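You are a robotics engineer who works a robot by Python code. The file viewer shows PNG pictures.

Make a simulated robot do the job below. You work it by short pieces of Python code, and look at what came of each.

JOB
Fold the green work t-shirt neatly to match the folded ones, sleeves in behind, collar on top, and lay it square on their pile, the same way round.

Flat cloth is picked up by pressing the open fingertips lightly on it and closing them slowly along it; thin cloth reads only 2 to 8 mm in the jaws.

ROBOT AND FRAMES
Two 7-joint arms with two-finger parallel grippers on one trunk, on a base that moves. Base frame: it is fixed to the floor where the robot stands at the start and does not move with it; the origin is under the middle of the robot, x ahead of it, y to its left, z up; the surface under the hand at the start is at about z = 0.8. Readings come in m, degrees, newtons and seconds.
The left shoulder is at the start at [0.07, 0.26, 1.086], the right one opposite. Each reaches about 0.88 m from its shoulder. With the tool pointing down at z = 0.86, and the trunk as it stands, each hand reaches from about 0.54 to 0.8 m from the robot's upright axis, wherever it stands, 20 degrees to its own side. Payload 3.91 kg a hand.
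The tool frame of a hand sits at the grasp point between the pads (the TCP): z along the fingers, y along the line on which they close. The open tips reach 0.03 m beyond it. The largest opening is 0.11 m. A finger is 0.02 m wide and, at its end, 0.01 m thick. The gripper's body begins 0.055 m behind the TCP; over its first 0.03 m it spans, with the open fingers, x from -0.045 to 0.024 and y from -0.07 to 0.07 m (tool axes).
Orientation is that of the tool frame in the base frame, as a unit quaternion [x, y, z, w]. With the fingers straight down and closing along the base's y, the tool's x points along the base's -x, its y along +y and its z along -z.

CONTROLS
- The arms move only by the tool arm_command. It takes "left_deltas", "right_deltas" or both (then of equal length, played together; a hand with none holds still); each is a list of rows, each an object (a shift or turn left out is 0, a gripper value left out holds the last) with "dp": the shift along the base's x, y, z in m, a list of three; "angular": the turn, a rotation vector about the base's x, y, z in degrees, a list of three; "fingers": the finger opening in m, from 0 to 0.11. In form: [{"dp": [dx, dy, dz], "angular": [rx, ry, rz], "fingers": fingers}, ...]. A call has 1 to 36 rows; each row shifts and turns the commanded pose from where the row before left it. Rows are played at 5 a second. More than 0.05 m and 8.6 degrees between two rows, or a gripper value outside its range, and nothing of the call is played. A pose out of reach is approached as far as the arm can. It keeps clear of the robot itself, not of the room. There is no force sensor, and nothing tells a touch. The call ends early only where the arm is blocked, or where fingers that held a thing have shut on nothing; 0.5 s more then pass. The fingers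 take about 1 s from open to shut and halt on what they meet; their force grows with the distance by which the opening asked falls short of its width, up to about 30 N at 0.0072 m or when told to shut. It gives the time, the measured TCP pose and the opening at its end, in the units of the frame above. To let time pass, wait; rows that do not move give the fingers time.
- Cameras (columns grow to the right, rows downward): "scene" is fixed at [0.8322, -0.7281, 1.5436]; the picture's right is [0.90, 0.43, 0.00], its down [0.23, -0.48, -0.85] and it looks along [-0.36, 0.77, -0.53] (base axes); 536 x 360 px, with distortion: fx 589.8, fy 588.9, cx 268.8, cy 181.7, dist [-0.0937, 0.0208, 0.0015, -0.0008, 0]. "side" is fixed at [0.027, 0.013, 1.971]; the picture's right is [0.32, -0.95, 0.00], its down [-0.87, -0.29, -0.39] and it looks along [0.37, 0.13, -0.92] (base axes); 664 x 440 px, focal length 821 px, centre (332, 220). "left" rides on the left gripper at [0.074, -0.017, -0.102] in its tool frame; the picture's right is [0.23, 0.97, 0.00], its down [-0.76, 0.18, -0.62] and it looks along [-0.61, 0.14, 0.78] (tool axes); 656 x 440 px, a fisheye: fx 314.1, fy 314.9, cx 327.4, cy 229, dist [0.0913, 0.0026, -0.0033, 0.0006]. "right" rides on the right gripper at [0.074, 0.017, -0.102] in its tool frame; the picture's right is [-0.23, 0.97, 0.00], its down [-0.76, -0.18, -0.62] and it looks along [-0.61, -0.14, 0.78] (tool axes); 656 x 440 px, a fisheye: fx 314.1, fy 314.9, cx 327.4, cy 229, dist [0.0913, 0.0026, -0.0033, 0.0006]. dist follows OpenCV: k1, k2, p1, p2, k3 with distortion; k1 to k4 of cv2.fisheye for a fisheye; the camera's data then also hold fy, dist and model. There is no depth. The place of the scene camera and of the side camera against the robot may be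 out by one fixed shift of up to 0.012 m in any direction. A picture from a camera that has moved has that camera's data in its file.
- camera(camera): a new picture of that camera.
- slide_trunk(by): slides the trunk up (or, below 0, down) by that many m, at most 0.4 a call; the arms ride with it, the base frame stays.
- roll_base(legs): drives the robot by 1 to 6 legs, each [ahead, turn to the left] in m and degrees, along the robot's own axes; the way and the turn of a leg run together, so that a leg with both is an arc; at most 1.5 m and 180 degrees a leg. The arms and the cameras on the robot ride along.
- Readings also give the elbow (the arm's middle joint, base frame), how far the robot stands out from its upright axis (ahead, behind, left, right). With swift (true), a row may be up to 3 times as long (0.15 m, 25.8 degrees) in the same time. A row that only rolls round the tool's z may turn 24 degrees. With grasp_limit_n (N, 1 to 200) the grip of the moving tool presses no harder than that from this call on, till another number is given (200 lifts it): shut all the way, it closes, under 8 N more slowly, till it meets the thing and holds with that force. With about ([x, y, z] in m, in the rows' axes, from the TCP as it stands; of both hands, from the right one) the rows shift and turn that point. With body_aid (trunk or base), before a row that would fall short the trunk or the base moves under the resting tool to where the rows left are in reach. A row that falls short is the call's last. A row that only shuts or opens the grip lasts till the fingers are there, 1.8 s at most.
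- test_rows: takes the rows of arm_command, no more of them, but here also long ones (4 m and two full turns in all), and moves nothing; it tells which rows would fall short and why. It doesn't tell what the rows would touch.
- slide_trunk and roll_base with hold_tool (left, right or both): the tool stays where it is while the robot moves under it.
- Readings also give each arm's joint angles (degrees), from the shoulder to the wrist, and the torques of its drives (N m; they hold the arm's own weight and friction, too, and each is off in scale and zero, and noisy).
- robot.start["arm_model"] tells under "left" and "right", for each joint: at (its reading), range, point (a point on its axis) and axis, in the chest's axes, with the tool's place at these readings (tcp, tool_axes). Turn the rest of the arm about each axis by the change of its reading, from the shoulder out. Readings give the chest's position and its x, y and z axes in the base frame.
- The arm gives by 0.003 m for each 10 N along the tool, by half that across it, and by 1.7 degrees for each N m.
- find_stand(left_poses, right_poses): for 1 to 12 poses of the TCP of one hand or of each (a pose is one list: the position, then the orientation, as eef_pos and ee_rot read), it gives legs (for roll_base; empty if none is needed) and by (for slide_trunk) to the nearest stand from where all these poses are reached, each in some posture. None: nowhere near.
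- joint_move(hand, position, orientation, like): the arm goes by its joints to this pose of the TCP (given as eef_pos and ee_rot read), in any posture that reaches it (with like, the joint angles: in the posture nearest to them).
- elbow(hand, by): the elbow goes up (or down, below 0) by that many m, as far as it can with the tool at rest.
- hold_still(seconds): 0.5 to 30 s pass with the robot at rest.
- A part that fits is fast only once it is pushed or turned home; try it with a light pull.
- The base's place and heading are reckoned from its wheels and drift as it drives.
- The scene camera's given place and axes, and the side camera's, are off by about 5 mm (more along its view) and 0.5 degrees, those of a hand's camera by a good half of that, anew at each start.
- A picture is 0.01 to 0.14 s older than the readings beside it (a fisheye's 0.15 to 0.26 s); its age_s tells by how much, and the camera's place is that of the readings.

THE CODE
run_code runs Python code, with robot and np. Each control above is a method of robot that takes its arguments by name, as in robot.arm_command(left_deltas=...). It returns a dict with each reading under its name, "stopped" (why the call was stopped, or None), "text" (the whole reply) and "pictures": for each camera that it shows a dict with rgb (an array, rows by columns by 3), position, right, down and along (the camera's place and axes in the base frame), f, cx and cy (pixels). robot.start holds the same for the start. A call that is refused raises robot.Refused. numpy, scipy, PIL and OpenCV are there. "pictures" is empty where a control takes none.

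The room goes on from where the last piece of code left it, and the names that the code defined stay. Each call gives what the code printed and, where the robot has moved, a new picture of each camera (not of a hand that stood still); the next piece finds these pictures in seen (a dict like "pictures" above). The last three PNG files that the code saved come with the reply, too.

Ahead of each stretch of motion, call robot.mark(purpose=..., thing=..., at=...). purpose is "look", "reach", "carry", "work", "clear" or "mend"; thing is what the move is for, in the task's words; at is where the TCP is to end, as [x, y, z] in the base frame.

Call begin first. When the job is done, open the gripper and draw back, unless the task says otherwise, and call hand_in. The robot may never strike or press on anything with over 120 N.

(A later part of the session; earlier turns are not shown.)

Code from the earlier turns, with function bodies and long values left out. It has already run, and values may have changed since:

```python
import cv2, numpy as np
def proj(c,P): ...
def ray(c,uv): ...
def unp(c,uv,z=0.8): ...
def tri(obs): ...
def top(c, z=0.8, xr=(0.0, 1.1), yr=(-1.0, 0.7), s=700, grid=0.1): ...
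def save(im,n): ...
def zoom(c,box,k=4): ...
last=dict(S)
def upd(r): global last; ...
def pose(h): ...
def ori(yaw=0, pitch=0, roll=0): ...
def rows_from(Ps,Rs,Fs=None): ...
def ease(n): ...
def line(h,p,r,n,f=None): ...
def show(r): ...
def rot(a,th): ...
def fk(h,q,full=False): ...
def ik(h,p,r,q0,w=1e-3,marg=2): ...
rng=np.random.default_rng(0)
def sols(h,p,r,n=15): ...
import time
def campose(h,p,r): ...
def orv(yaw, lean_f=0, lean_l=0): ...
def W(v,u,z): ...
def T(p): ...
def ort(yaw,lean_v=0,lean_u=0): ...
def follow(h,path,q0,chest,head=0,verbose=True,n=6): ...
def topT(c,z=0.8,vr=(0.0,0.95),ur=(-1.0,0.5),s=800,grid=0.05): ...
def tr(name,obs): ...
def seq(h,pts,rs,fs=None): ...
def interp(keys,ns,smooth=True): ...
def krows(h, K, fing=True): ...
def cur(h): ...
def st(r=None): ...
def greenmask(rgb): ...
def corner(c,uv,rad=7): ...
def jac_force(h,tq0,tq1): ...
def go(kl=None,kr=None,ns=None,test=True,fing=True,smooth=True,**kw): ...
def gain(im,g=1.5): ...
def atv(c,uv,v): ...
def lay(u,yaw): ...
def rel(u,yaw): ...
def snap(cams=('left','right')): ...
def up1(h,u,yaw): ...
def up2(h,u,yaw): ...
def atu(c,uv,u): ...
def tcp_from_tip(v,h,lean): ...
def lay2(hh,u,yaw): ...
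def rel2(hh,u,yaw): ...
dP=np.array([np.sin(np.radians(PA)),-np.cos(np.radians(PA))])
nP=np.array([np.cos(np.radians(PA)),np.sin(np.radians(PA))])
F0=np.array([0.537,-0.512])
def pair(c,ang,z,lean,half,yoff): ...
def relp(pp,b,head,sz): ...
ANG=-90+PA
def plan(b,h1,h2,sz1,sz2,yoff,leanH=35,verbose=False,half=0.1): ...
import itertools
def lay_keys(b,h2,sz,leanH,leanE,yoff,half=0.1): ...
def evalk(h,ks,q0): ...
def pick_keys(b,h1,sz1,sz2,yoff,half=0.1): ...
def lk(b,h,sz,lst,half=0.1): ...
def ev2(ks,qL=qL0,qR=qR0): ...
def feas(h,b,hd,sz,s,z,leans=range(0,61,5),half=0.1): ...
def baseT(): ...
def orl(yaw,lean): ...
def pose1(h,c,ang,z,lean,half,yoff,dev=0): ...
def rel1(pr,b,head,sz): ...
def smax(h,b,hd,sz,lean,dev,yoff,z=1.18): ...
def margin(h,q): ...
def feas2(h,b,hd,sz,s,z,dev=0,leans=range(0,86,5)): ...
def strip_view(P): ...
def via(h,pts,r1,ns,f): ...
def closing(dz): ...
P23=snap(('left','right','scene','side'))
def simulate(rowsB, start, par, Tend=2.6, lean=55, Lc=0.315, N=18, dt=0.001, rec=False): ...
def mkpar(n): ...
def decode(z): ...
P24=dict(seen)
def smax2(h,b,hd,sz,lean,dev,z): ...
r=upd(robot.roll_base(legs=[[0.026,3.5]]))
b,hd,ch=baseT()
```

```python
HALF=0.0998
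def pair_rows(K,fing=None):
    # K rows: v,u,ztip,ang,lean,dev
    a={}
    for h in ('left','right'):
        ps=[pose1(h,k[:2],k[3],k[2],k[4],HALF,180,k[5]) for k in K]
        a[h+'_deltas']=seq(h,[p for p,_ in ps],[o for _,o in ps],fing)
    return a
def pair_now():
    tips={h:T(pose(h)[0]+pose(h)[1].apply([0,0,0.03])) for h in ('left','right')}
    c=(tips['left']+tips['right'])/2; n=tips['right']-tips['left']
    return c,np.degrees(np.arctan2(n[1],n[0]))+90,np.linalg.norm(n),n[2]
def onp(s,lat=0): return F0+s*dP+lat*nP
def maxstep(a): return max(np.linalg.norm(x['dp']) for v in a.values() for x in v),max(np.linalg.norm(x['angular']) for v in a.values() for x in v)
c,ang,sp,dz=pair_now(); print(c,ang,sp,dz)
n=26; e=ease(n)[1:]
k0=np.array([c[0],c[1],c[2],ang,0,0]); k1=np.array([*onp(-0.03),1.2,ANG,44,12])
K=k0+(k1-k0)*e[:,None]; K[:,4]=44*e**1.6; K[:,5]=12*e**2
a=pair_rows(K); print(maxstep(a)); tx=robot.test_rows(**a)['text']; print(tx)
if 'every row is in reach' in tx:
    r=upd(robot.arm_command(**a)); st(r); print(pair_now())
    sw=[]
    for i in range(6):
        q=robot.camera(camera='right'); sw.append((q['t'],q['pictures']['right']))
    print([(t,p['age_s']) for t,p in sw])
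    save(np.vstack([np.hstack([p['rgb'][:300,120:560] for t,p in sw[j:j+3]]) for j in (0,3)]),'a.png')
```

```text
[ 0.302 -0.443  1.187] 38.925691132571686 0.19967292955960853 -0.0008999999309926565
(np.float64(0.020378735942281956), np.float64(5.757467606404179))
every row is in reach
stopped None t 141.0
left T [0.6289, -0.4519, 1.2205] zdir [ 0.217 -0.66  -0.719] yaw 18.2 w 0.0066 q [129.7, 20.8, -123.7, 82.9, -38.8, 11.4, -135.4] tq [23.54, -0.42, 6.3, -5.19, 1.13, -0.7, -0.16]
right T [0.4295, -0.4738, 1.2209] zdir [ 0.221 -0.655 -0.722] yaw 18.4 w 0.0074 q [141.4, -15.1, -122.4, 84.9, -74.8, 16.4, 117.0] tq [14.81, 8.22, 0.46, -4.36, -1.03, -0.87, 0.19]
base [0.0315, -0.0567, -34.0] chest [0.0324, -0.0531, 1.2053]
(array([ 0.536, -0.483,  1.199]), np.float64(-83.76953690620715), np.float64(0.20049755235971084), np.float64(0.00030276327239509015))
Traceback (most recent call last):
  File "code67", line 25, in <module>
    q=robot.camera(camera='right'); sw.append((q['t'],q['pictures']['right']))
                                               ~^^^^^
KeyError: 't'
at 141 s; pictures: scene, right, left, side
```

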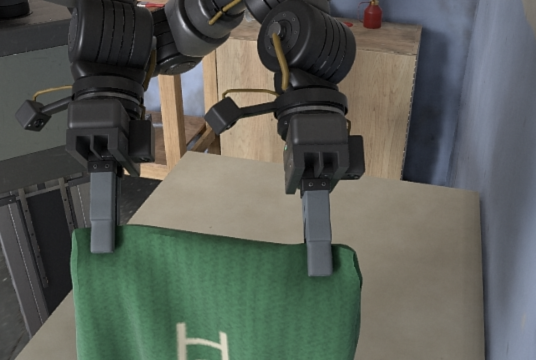

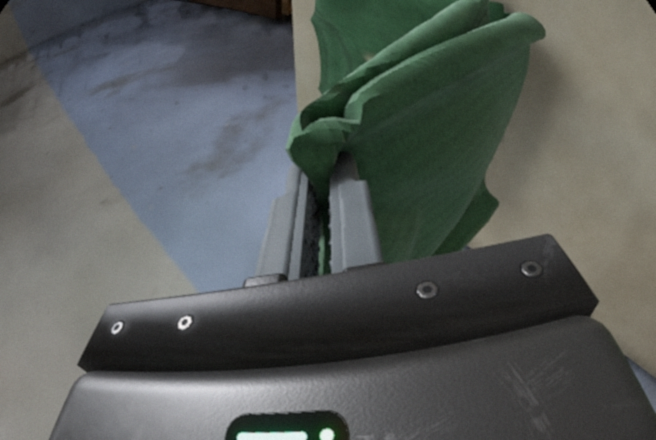

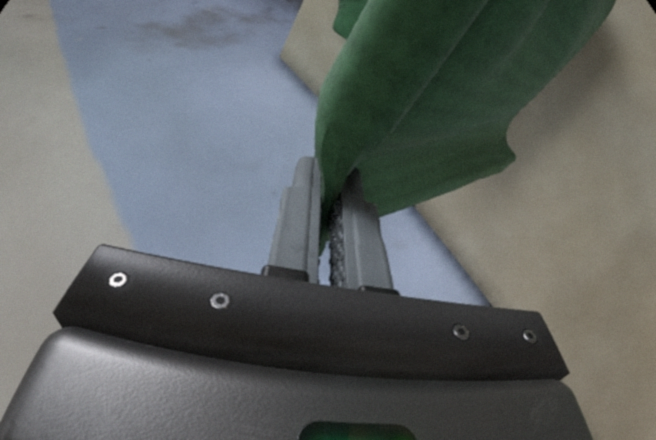

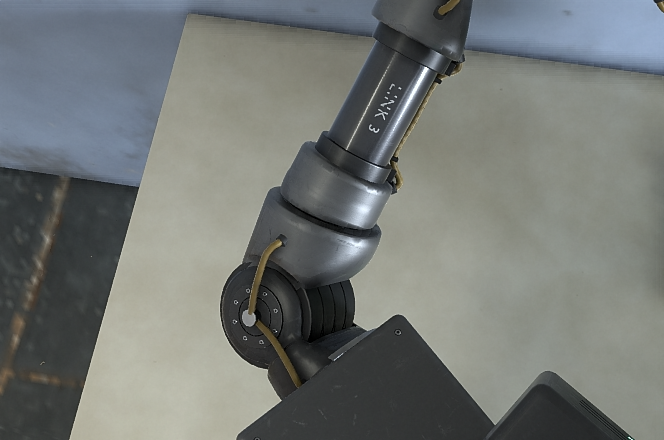

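```python
P25=snap(('left','right','scene','side'))
ims=[gain(topT(P[h],0.832,(0.3,0.9),(-1.0,-0.35),900),1.5) for P,h in ((P25,'right'),(P25,'left'),(P23,'left'),(P24,'right'))]
save(np.vstack([np.hstack(ims[:2]),np.hstack(ims[2:])]),'a.png')
save(gain(zoom(P25['right'],(270,0,570,270),4),1.5),'b.png')
save(gain(zoom(P25['left'],(260,0,640,240),3),1.5),'c.png')
```

```text
at 145 s; pictures: a.png, b.png, c.png
```

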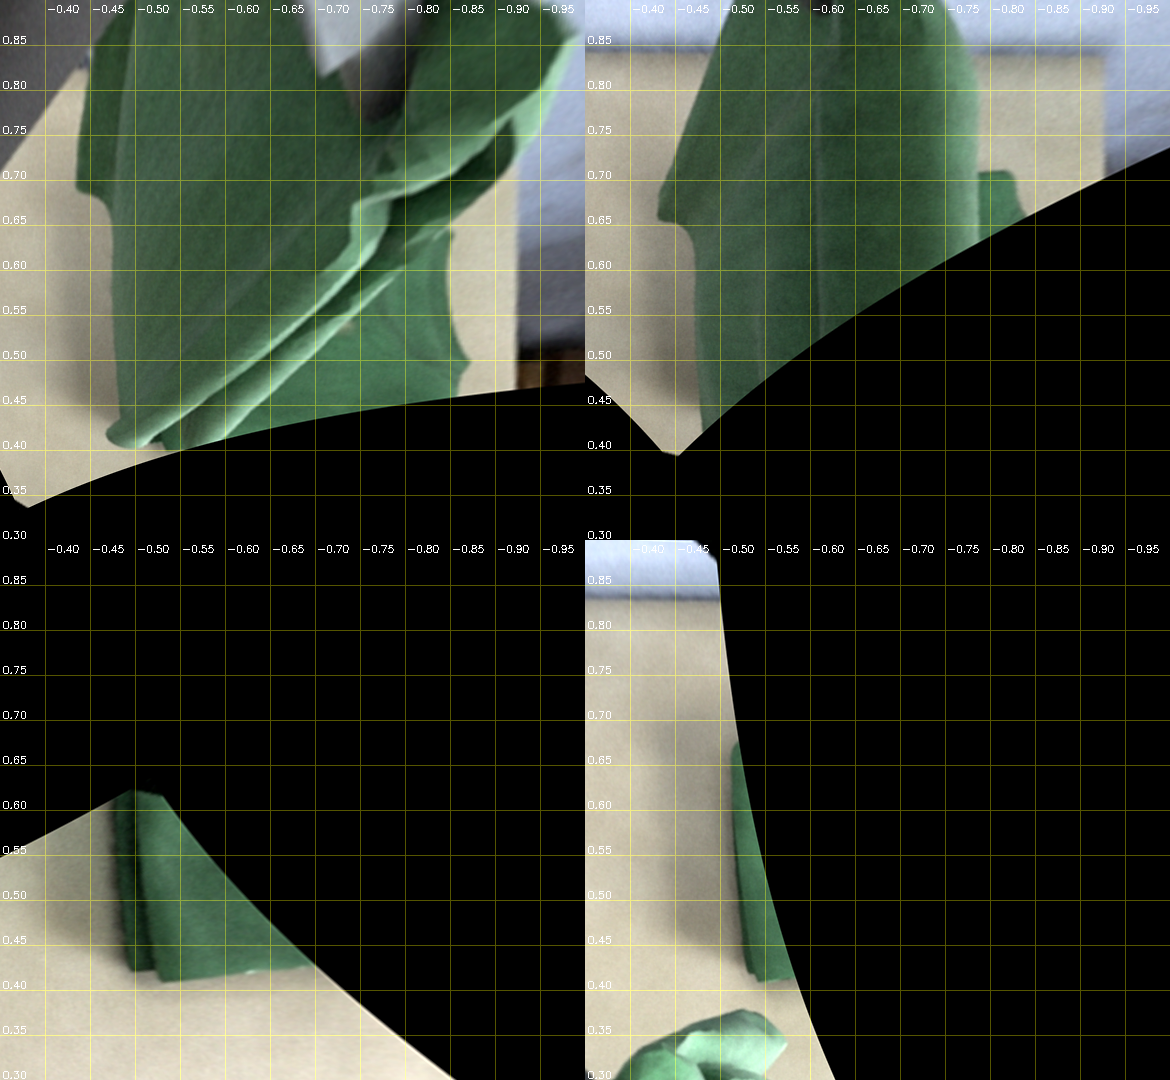

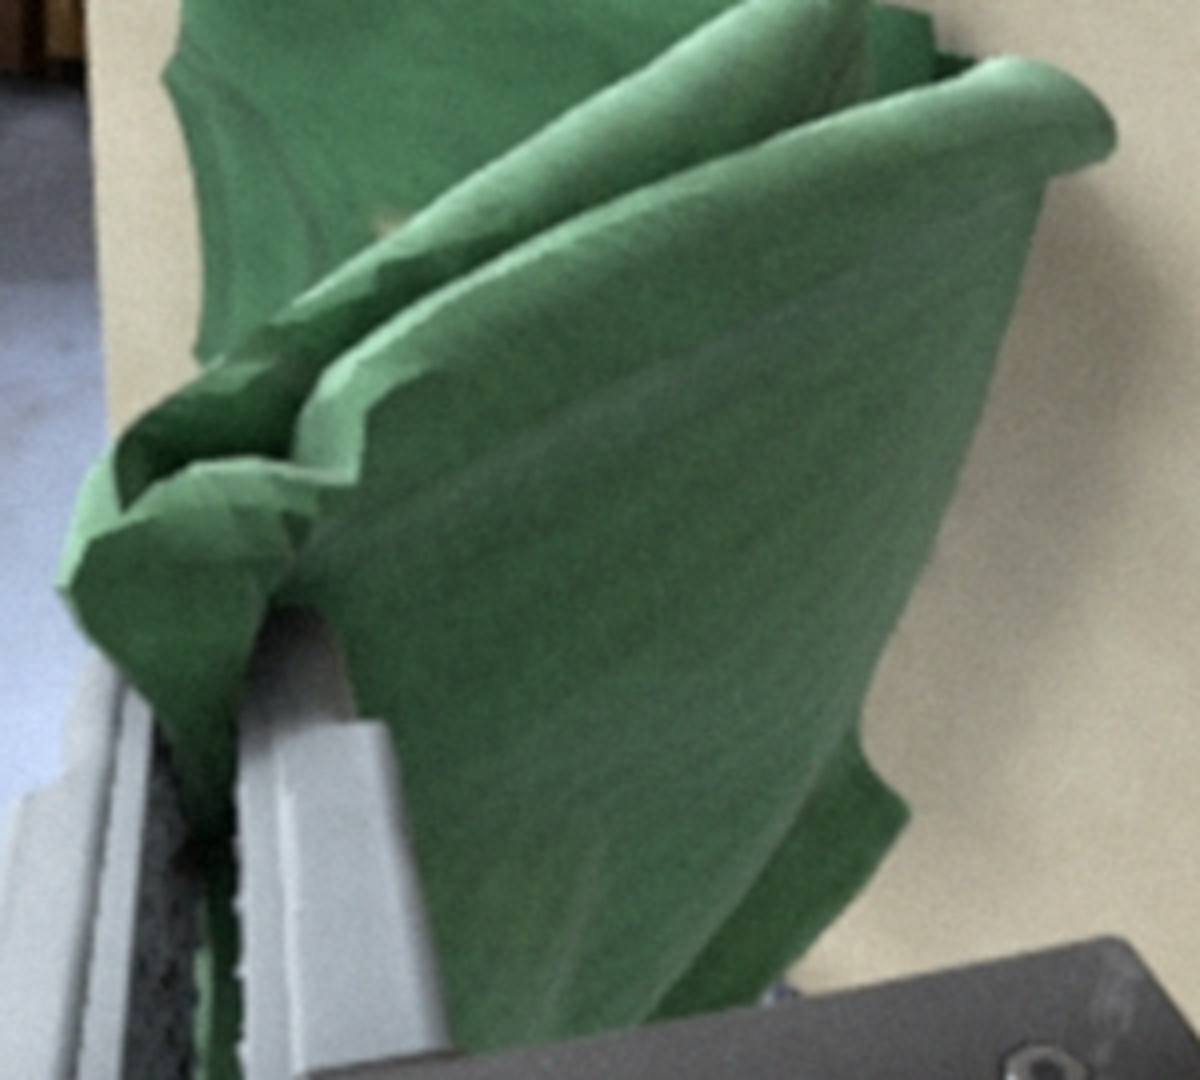

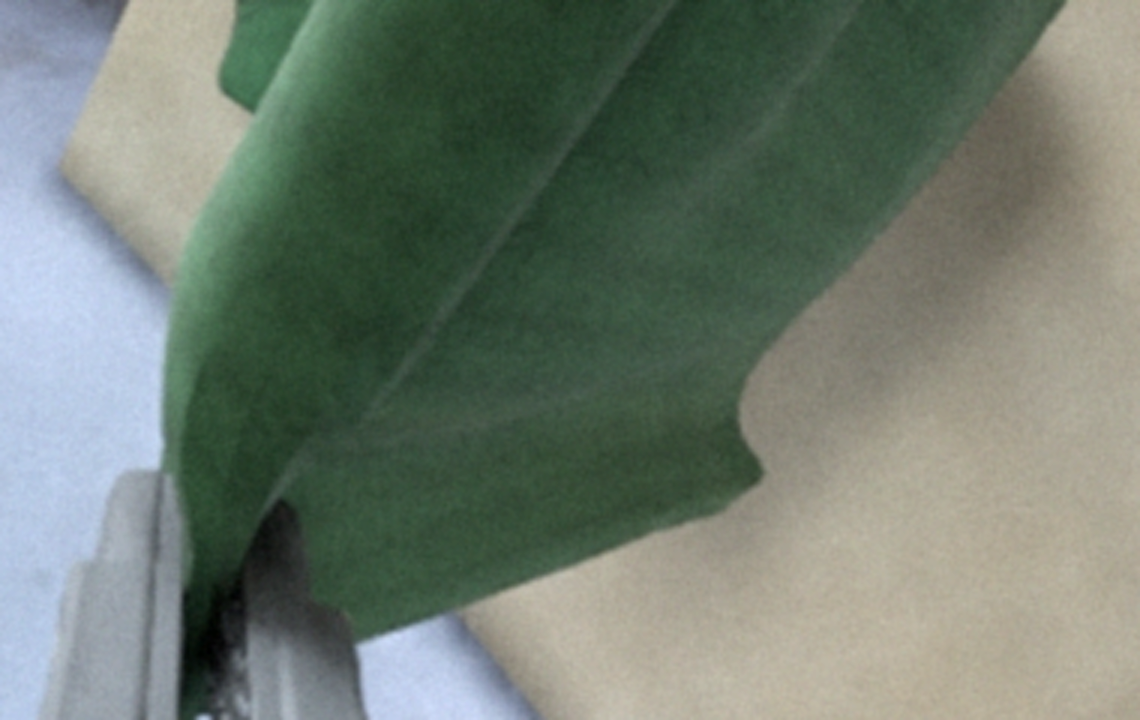

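```python
PA=5.6; ANG=-90+PA; F0=np.array([0.537,-0.522]); HALF=0.099
dP=np.array([np.sin(np.radians(PA)),-np.cos(np.radians(PA))]); nP=np.array([np.cos(np.radians(PA)),np.sin(np.radians(PA))])
c,ang,sp,dz=pair_now(); s_now=(c[:2]-F0)@dP; print('s',s_now,'lat',(c[:2]-F0)@nP,'h',c[2]-0.833)
grid=list(itertools.product((0.032,0.055),(0.6,),(0.2,1.0),(0.08,0.15,0.22))); ng=len(grid)
SM=0.175
def decode(z):
    s=np.clip(np.r_[s_now,z[:7],0.168,0.16],-0.14,SM); h=np.clip(np.r_[0.366,0.366,0.366,z[7:13],0.155],0.155,0.39)
    Pn=np.stack([s,h],1); return Pn,np.diff(Pn,axis=0)
mu_=np.array([-0.09,-0.13,-0.02,0.10,0.175,0.175,0.175, 0.366,0.366,0.36,0.30,0.2,0.16]); sg=np.array([.02,.02,.03,.03,.02,.01,.01,.01,.01,.02,.04,.04,.02])
t0=time.time()
for itr in range(12):
    Z=mu_+sg*rng.standard_normal((40,13)); Z[0]=mu_
    dec=[decode(z) for z in Z]
    rb=np.repeat(np.array([d[1] for d in dec]),ng,0); stt=np.repeat(np.array([d[0][0] for d in dec]),ng,0)
    x=simulate(rb,stt,mkpar(len(Z)),Tend=2.5,lean=60,Lc=0.325); tip=x[:,-1,0].reshape(len(Z),ng)
    mx=np.array([np.linalg.norm(d[1],axis=1).max() for d in dec])
    near=np.array([np.max(np.where(d[0][1:,0]>0.13,d[1][:,0],0)) for d in dec])
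    sc=np.minimum(tip,0.40).mean(1)+0.7*np.minimum(tip,0.40).min(1)-3*np.maximum(mx-0.125,0)-2*np.maximum(near-0.085,0)
    o=np.argsort(-sc)[:8]; mu_=Z[o].mean(0); sg=0.6*sg+0.5*Z[o].std(0)
    if time.time()-t0>70: break
print(itr,time.time()-t0); Pn,d=decode(mu_); print(Pn.round(3))
x,rec=simulate(np.repeat(d[None],ng,0),np.repeat(Pn[:1],ng,0),mkpar(1),Tend=2.5,lean=60,Lc=0.325,rec=True); print(x[:,-1,0].round(3))
def draw(rec,idx):
    ims=[]
    for j in idx:
        im=np.full((330,600,3),255,np.uint8); f=lambda p:(int((p[0]+0.35)*650),int((0.43-p[1])*650))
        cv2.line(im,f((0,0)),f((0.345,0)),(0,150,0),3)
        for k in range(0,len(rec),2):
            col=tuple(int(v) for v in cv2.applyColorMap(np.uint8([[255*k/len(rec)]]),cv2.COLORMAP_JET)[0,0])
            cv2.polylines(im,[np.array([f(p) for p in rec[k,j]])],False,col,1)
        ims.append(im)
    return np.vstack([np.hstack(ims[i:i+2]) for i in range(0,len(ims),2)])
save(draw(rec,[0,5,7,10]),'a.png')
```

```text
s -0.03930813291818993 lat 0.0026375945752169197 h 0.3660806342531773
11 58.23634648323059
[[-0.039  0.366]
 [-0.042  0.366]
 [-0.14   0.366]
 [-0.021  0.361]
 [ 0.097  0.357]
 [ 0.175  0.385]
 [ 0.175  0.275]
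 [ 0.175  0.155]
 [ 0.168  0.155]
 [ 0.16   0.155]]
[0.34  0.35  0.347 0.365 0.364 0.347 0.39  0.387 0.367 0.394 0.387 0.357]
at 145 s; pictures: a.png
```

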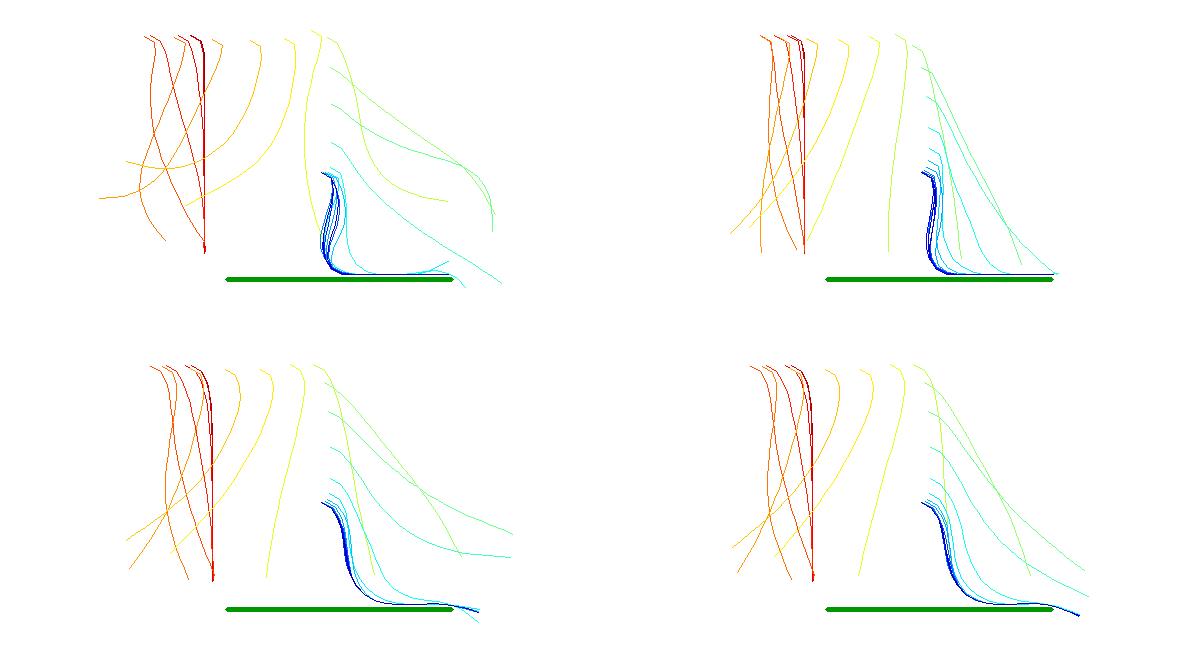

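```python
def mk(ss,hs): return np.stack([np.r_[s_now,ss],np.r_[0.366,hs]],1)
C={
 'A':mk([-0.075,-0.11,-0.02,0.10,0.175,0.175,0.175,0.172,0.17],[0.366,0.366,0.366,0.366,0.37,0.28,0.16,0.14,0.14]),
 'B':mk([-0.085,-0.13,-0.03,0.095,0.175,0.175,0.175,0.172,0.17],[0.366,0.366,0.366,0.366,0.37,0.28,0.16,0.14,0.14]),
 'C':mk([-0.085,-0.13,-0.03,0.095,0.175,0.175,0.175,0.172,0.17],[0.366,0.366,0.366,0.366,0.37,0.31,0.19,0.14,0.14]),
 'D':mk([-0.085,-0.13,-0.03,0.095,0.175,0.175,0.175,0.172,0.17],[0.366,0.366,0.366,0.366,0.37,0.25,0.14,0.14,0.14]),
 'E':mk([-0.06,-0.07,-0.03,0.085,0.175,0.175,0.175,0.172,0.17],[0.366,0.366,0.366,0.366,0.37,0.33,0.21,0.14,0.14]),
 'F':mk([-0.04,-0.04,-0.04,0.075,0.175,0.175,0.175,0.172,0.17],[0.366,0.366,0.366,0.366,0.37,0.33,0.21,0.14,0.14]),
 'G':mk([-0.065,-0.09,-0.02,0.095,0.175,0.175,0.175,0.172,0.17],[0.366,0.366,0.366,0.366,0.37,0.30,0.18,0.14,0.14]),
}
rb=np.repeat(np.array([np.diff(p,axis=0) for p in C.values()]),ng,0); stt=np.repeat(np.array([p[0] for p in C.values()]),ng,0)
x,rec=simulate(rb,stt,mkpar(len(C)),Tend=2.5,lean=60,Lc=0.325,rec=True)
for i,k in enumerate(C):
    sl=slice(i*ng,(i+1)*ng); print(k,x[sl,-1,0].round(2),'peak s',rec[:,sl,-1,0].max(0).round(2),'max h %.2f'%rec[:,sl,-1,1].max())
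save(draw(rec,[0,4,7,10,ng*6,ng*6+4]),'a.png')
```

```text
A [0.37 0.35 0.34 0.37 0.36 0.34 0.39 0.37 0.35 0.39 0.37 0.35] peak s [0.43 0.41 0.37 0.39 0.37 0.34 0.44 0.41 0.37 0.4  0.37 0.35] max h 0.10
B [0.36 0.35 0.34 0.37 0.36 0.35 0.39 0.37 0.36 0.39 0.37 0.35] peak s [0.45 0.42 0.39 0.41 0.38 0.35 0.45 0.43 0.39 0.42 0.39 0.36] max h 0.13
C [0.34 0.32 0.32 0.35 0.34 0.33 0.36 0.35 0.33 0.37 0.36 0.34] peak s [0.45 0.42 0.39 0.4  0.38 0.35 0.45 0.42 0.39 0.41 0.39 0.35] max h 0.14
D [0.37 0.37 0.36 0.38 0.37 0.35 0.39 0.39 0.37 0.39 0.39 0.36] peak s [0.45 0.43 0.39 0.41 0.38 0.35 0.46 0.43 0.39 0.42 0.39 0.36] max h 0.13
E [0.34 0.34 0.32 0.35 0.34 0.32 0.36 0.35 0.33 0.36 0.35 0.31] peak s [0.4  0.37 0.34 0.37 0.35 0.32 0.4  0.37 0.34 0.37 0.35 0.32] max h 0.08
F [0.36 0.35 0.33 0.36 0.34 0.29 0.37 0.36 0.35 0.37 0.35 0.34] peak s [0.39 0.37 0.34 0.37 0.34 0.29 0.4  0.37 0.35 0.38 0.36 0.34] max h 0.08
G [0.35 0.35 0.33 0.37 0.35 0.33 0.37 0.36 0.34 0.37 0.36 0.33] peak s [0.41 0.39 0.35 0.38 0.36 0.33 0.42 0.39 0.36 0.38 0.36 0.34] max h 0.09
at 145 s; pictures: a.png
```

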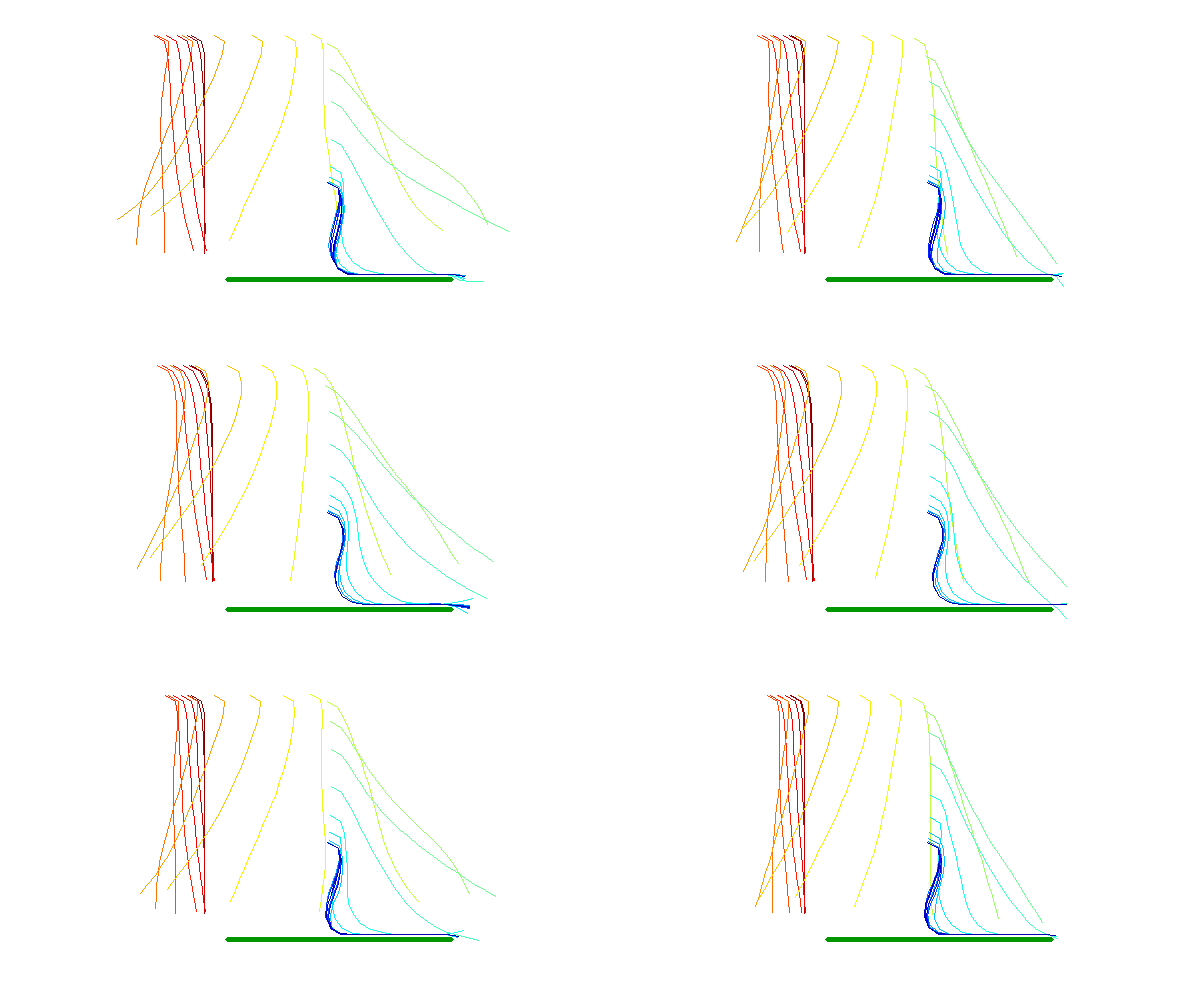

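```python
ss=[-0.08,-0.12,-0.025,0.097,0.175,0.175,0.172,0.168]
hs=[0.366,0.366,0.366,0.366,0.368,0.265,0.155,0.145]
ln=[41,38,46,58,68,67,63,62]
KF=np.array([[*onp(s,0.0),0.833+h,ANG,l,12] for s,h,l in zip(ss,hs,ln)])
aF=pair_rows(KF); print(maxstep(aF))
try: print(robot.test_rows(**aF,swift=True)['text'])
except Exception as ex: print('ERR',ex); print(robot.test_rows(**aF)['text'])
b,hd,ch=baseT()
for h in ('left','right'):
    q=np.array(last[h+'_joint angles'],float)
    for k in KF:
        q2,e=ik(h,*rel1(pose1(h,k[:2],k[3],k[2],k[4],HALF,180,k[5]),ch[:2],hd,ch[2]),q,w=3e-4,marg=0.5)
        print(h,q2.round(0),round(e,4),'max deg/s',np.abs(q2-q).max().round(0)*5); q=q2
A=robot.camera(camera='right')['pictures']['right']['rgb']; print(np.abs(cv2.blur(A,(5,5)).astype(int)-cv2.blur(P25['right']['rgb'],(5,5))).max())
```

```text
(np.float64(0.11832910764473265), np.float64(12.000000000000021))
right hand would fall short: row 1, 2, 3 (row 1: the arm would meet the robot's body; short by 0.01 m and 1.0 degrees; another posture of the arm reaches the last pose; with body_aid the robot looks for a place from which the rows are in reach)
left [ 133.   24. -124.   89.  -41.   13. -135.] 0.0 max deg/s 30.0
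left [ 136.   28. -125.   94.  -44.   15. -135.] 0.0 max deg/s 25.0
left [ 128.   20. -124.   82.  -37.   10. -135.] 0.0 max deg/s 65.0
left [ 118.    7. -123.   60.  -26.    6. -138.] 0.0 max deg/s 110.0
left [ 108.   -3. -124.   37.  -16.    8. -141.] 0.0 max deg/s 115.0
left [ 100.   -2. -126.   40.  -10.    1. -143.] 0.0 max deg/s 40.0
left [  89.   -6. -129.   29.   -7.    4. -145.] 0.0 max deg/s 55.0
left [  88.   -6. -129.   30.   -8.    4. -145.] 0.0 max deg/s 5.0
right [ 143.  -17. -119.   85.  -77.   21.  119.] 0.0 max deg/s 25.0
right [ 144.  -19. -115.   84.  -78.   25.  121.] 0.0 max deg/s 20.0
right [ 141.  -15. -124.   85.  -75.   14.  118.] 0.0 max deg/s 55.0
right [ 135.  -11. -136.   82.  -69.   -1.  113.] 0.0 max deg/s 75.0
right [ 130.  -10. -144.   77.  -65.  -12.  110.] 0.0 max deg/s 55.0
right [ 120.  -11. -146.   79.  -65.  -19.  118.] 0.0 max deg/s 50.0
right [ 108.  -11. -146.   74.  -64.  -25.  119.] 0.0 max deg/s 60.0
right [ 107.  -11. -146.   73.  -64.  -24.  119.] 0.0 max deg/s 5.0
18
at 146 s; pictures: scene, side
```

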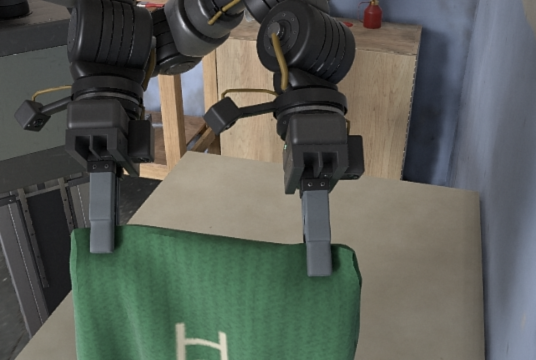

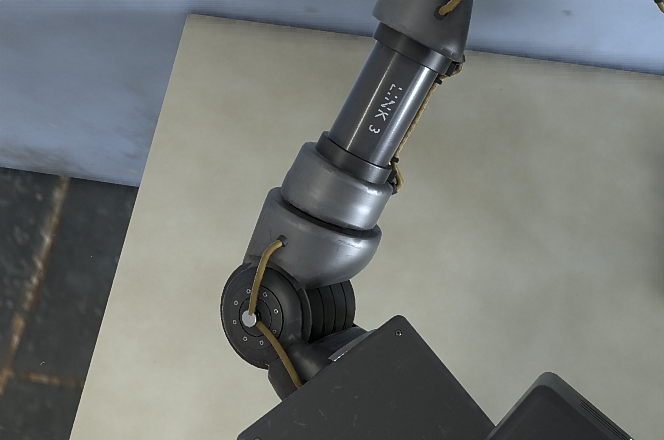

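```python
def prow(pts,fing=None):
    # pts: s,lat,h, leanL,devL, leanR,devR
    a={}
    for h,i in (('left',3),('right',5)):
        ps=[pose1(h,onp(k[0],k[1]),ANG,0.833+k[2],k[i],HALF,180,k[i+1]) for k in pts]
        a[h+'_deltas']=seq(h,[p for p,_ in ps],[o for _,o in ps],fing)
    return a
ss=[-0.08,-0.12,-0.025,0.097,0.177,0.177,0.174,0.168]
lL=[41,38,46,58,68,67,63,62]; lR=[33,24,40,54,62,60,56,55]; dR=[14,16,14,13,13,13,13,13]
FL=[[s,0,h,a_,12,b_,d_] for s,h,a_,b_,d_ in zip(ss,hs,lL,lR,dR)]
END=[[0.13,0,0.115,55,10,50,12],[0.09,0,0.075,48,8,44,10],[0.055,0,0.042,42,6,40,8],[0.03,0,0.024,38,5,36,7],[0.0,0,0.045,36,5,32,7],[-0.03,0,0.09,30,5,25,7]]
aF=prow(FL); print(maxstep(aF))
print(robot.test_rows(**aF,swift=True)['text'])
print(robot.test_rows(**prow(FL+END),swift=True)['text'])
```

```text
(np.float64(0.11832910764473265), np.float64(16.12370837019039))
every row is in reach
every row is in reach
at 146 s; pictures: scene, side
```

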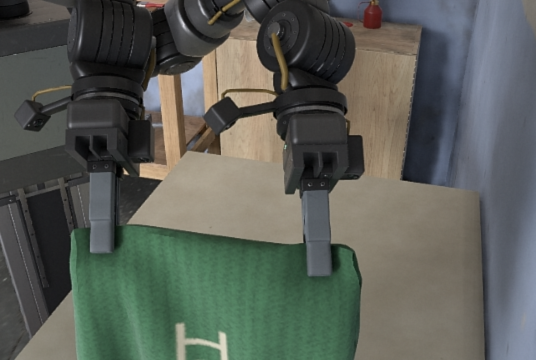

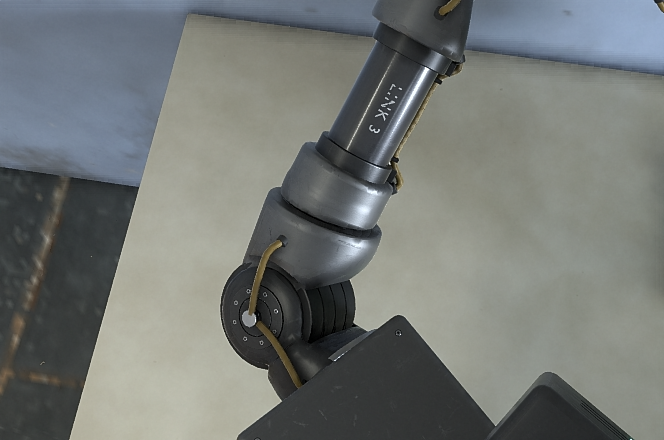

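```python
HALF=0.098
robot.mark(purpose="carry",thing="green work t-shirt, onto the pile",at=W(*onp(0.01,-0.1),0.88).tolist())
t_before=last['t']
r=upd(robot.arm_command(**prow(FL),swift=True)); st(r); print(pair_now())
P26=snap(('left','right','scene','side'))
ims=[gain(topT(P26[h],0.845,(0.3,0.85),(-1.0,-0.42),1000),1.5) for h in ('right','left')]
save(np.hstack(ims),'a.png')
```

```text
stopped None t 149.3
left T [0.6414, -0.6548, 0.9935] zdir [ 0.265 -0.843 -0.469] yaw 17.4 w 0.0066 q [88.7, -5.1, -127.0, 31.1, -8.4, 2.9, -147.2] tq [29.08, -0.07, 3.12, -4.04, 1.66, -0.63, -0.07]
right T [0.4475, -0.6758, 0.9961] zdir [ 0.259 -0.778 -0.572] yaw 18.6 w 0.0071 q [104.0, -2.4, -129.2, 70.7, -68.7, -28.1, 103.9] tq [22.01, 1.74, 2.81, -2.81, -0.56, -1.0, 0.18]
base [0.0315, -0.0567, -34.0] chest [0.0318, -0.0537, 1.2054]
(array([ 0.552, -0.69 ,  0.979]), np.float64(-84.40946864213558), np.float64(0.19499191829581533), np.float64(-0.000495639905300993))
at 150 s; pictures: scene, right, left, side, a.png
```

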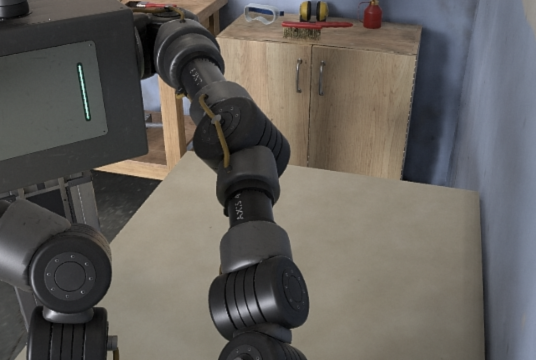

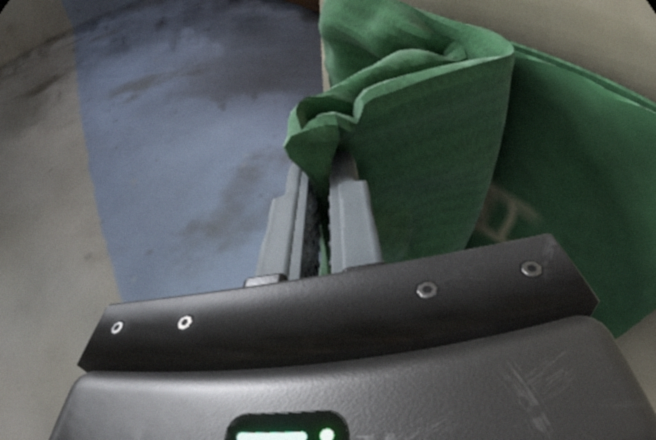

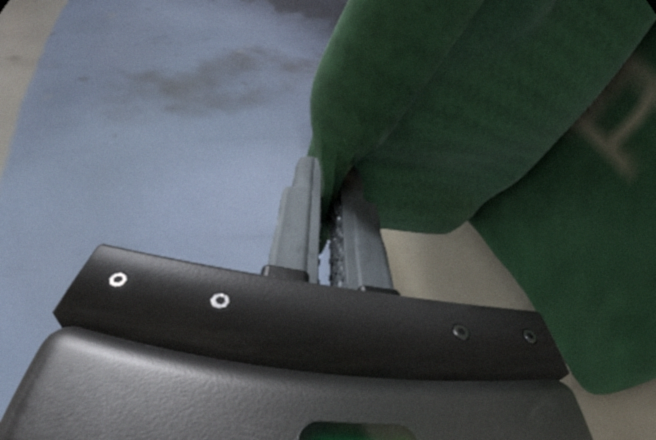

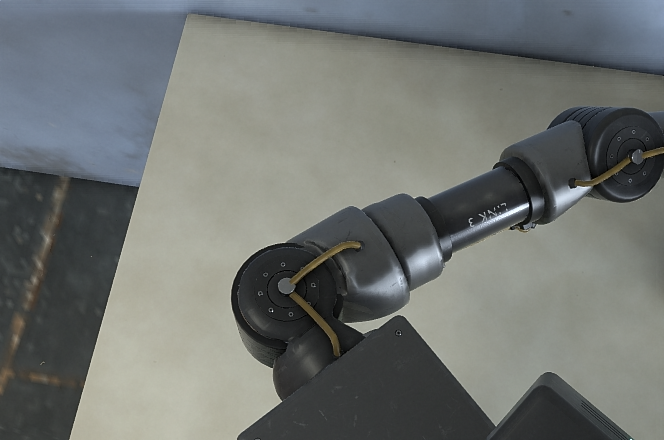

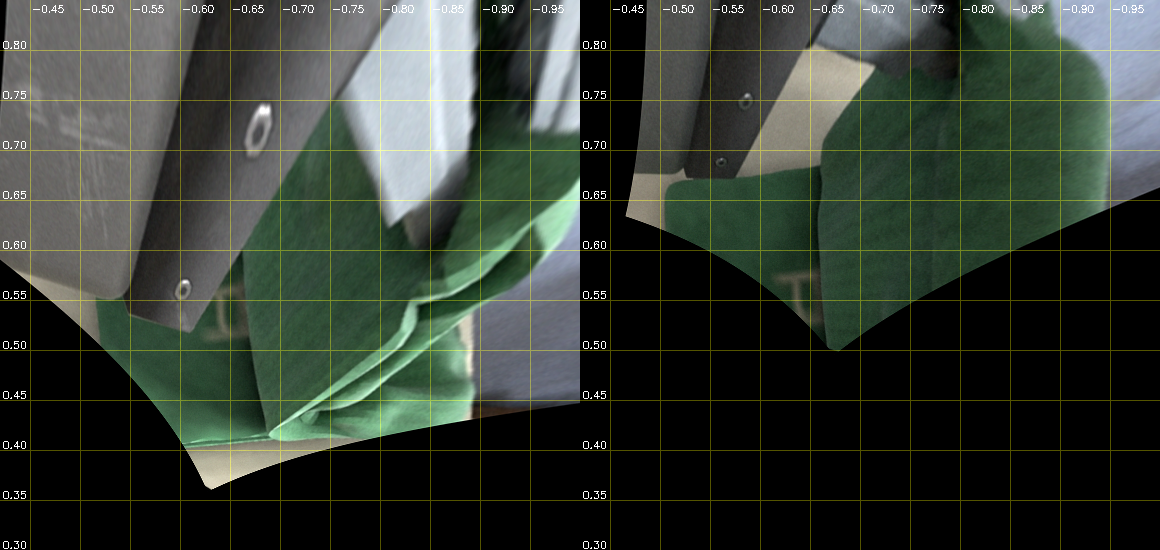

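```python
save(gain(zoom(P26['right'],(280,0,600,180),4),1.7),'a.png')
for z in (0.833,0.85,0.865):
    print(z,T(unp(P26['right'],[(322,8),(321,30),(327,75),(332,88),(513,45)],z))[:,:2].round(3).tolist())
print('pile far fold corner',T(unp(P26['left'],[(592,392),(575,378),(615,393),(470,222)],0.831))[:,:2].round(3).tolist())
save(gain(topT(P26['left'],0.831,(0.45,0.8),(-0.8,-0.45),2000),2),'b.png')
save(gain(topT(P26['right'],0.831,(0.33,0.62),(-0.96,-0.48),2200),1.8),'c.png')
```

```text
0.833 [[0.444, -0.904], [0.469, -0.907], [0.523, -0.9], [0.536, -0.89], [0.416, -0.695]]
0.85 [[0.436, -0.88], [0.459, -0.883], [0.508, -0.876], [0.521, -0.867], [0.41, -0.688]]
0.865 [[0.429, -0.858], [0.451, -0.862], [0.496, -0.855], [0.507, -0.847], [0.405, -0.682]]
pile far fold corner [[0.67, -0.503], [0.678, -0.517], [0.654, -0.498], [0.693, -0.662]]
at 150 s; pictures: a.png, b.png, c.png
```

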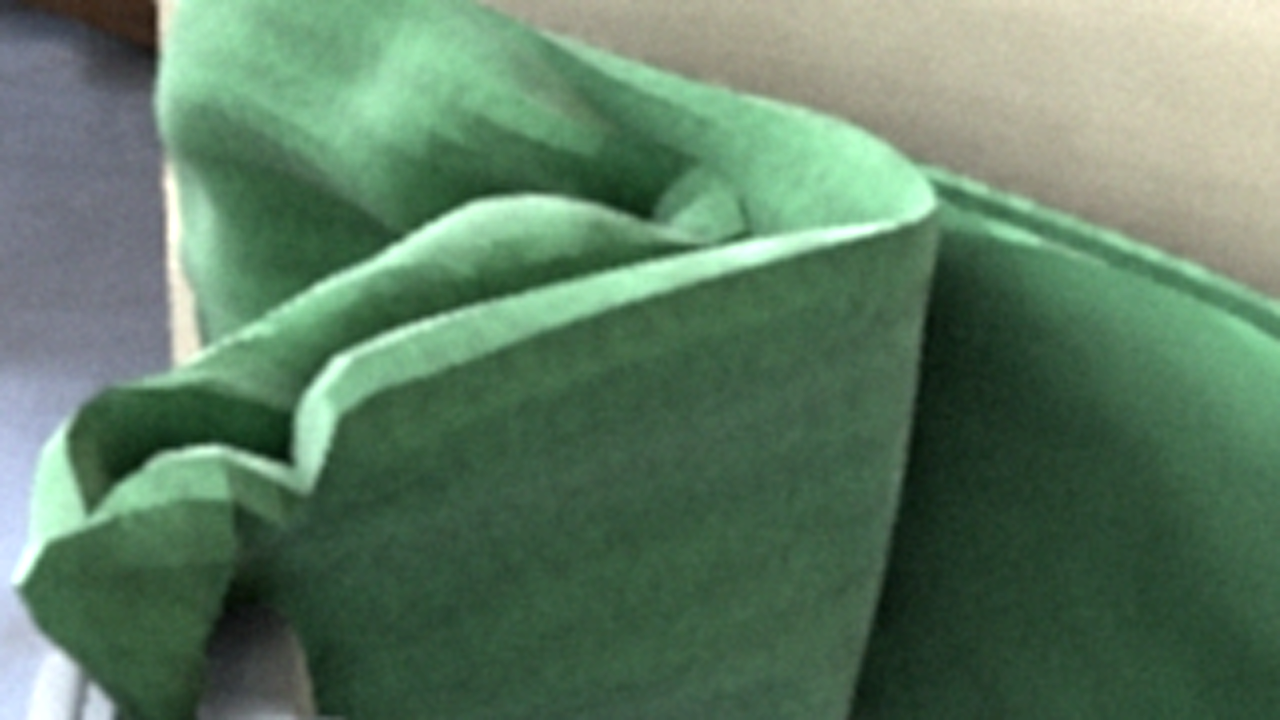

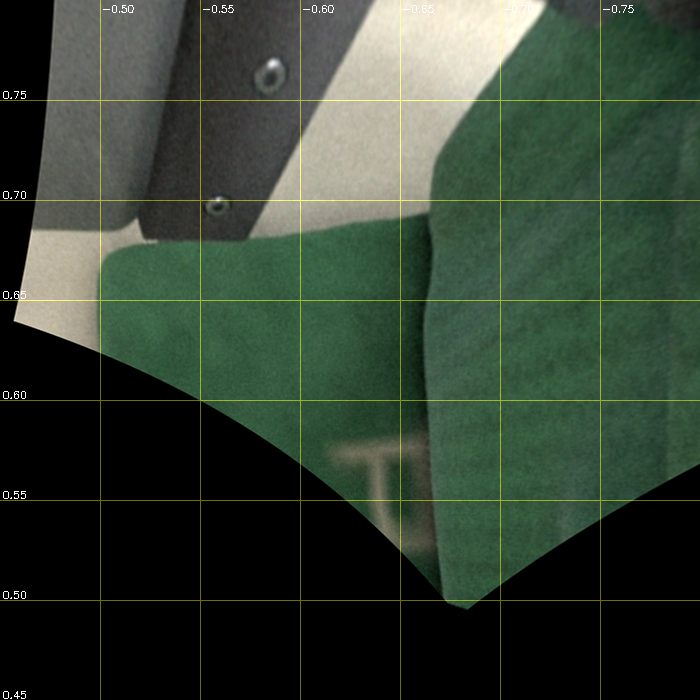

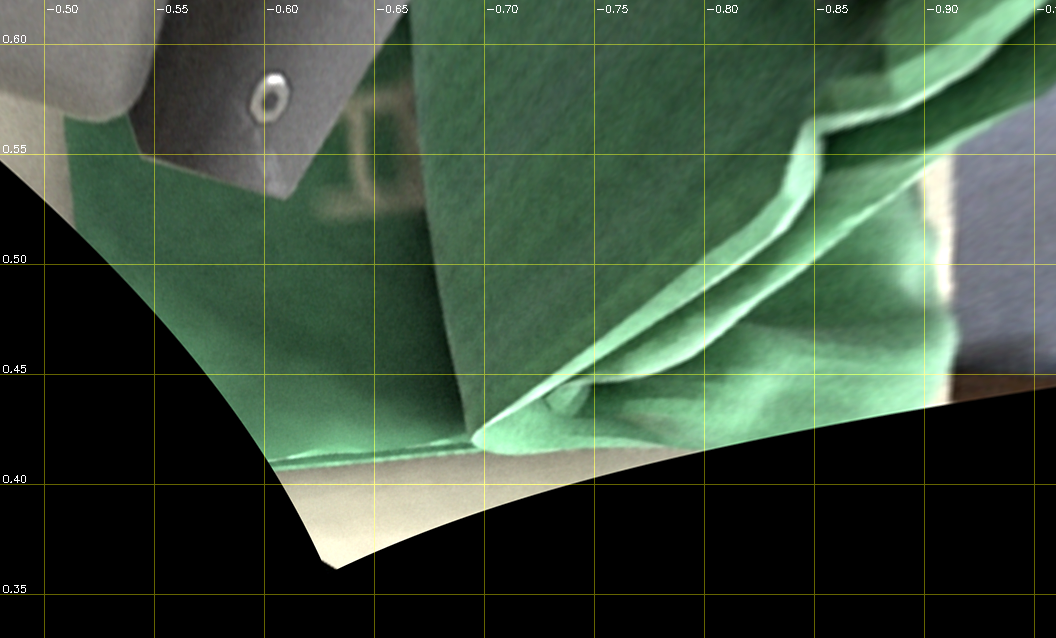

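```python
F0=np.array([0.537,-0.513]); HALF=0.0985
c,ang,sp,dz=pair_now(); s0=(c[:2]-F0)@dP; print(s0,(c[:2]-F0)@nP)
keys=[[s0,-0.001,c[2]-0.833,62,12,55,13],[0.125,0,0.108,54,10,49,11],[0.078,0.001,0.062,46,7,43,8],[0.048,0.001,0.036,41,5,39,6]]
a=prow(interp(keys,[5,5,4])); tx=robot.test_rows(**a)['text']; print(tx)
if 'every row is in reach' in tx:
    r=upd(robot.arm_command(**a)); st(r); print(pair_now())
    P27=snap(('left','right'))
    save(gain(zoom(P27['right'],(250,0,656,250),3),1.6),'a.png'); save(gain(zoom(P27['left'],(250,0,656,330),3),1.8),'b.png')
    save(np.hstack([gain(topT(P27[h],0.85,(0.3,0.85),(-1.0,-0.42),1000),1.5) for h in ('right','left')]),'c.png')
```

```text
0.17727235048574658 -0.0019585618664533172
every row is in reach
stopped None t 156.6
left T [0.6382, -0.5322, 0.8907] zdir [ 0.126 -0.642 -0.756] yaw 10.8 w 0.0064 q [92.7, 7.8, -132.4, 56.5, -16.3, 5.8, -149.7] tq [27.78, 0.2, 4.56, -3.51, 1.06, -0.41, -0.09]
right T [0.4418, -0.552, 0.8912] zdir [ 0.128 -0.619 -0.775] yaw 11.7 w 0.0071 q [94.0, -11.1, -123.0, 66.9, -76.7, -19.2, 116.3] tq [19.82, 0.48, 3.02, -1.42, -0.62, -0.61, 0.18]
base [0.0315, -0.0567, -34.0] chest [0.0319, -0.0532, 1.2048]
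(array([ 0.544, -0.561,  0.868]), np.float64(-84.44357082339235), np.float64(0.197310828086115), np.float64(-5.026644977634831e-05))
at 157 s; pictures: scene, right, left, side, a.png, b.png, c.png
```

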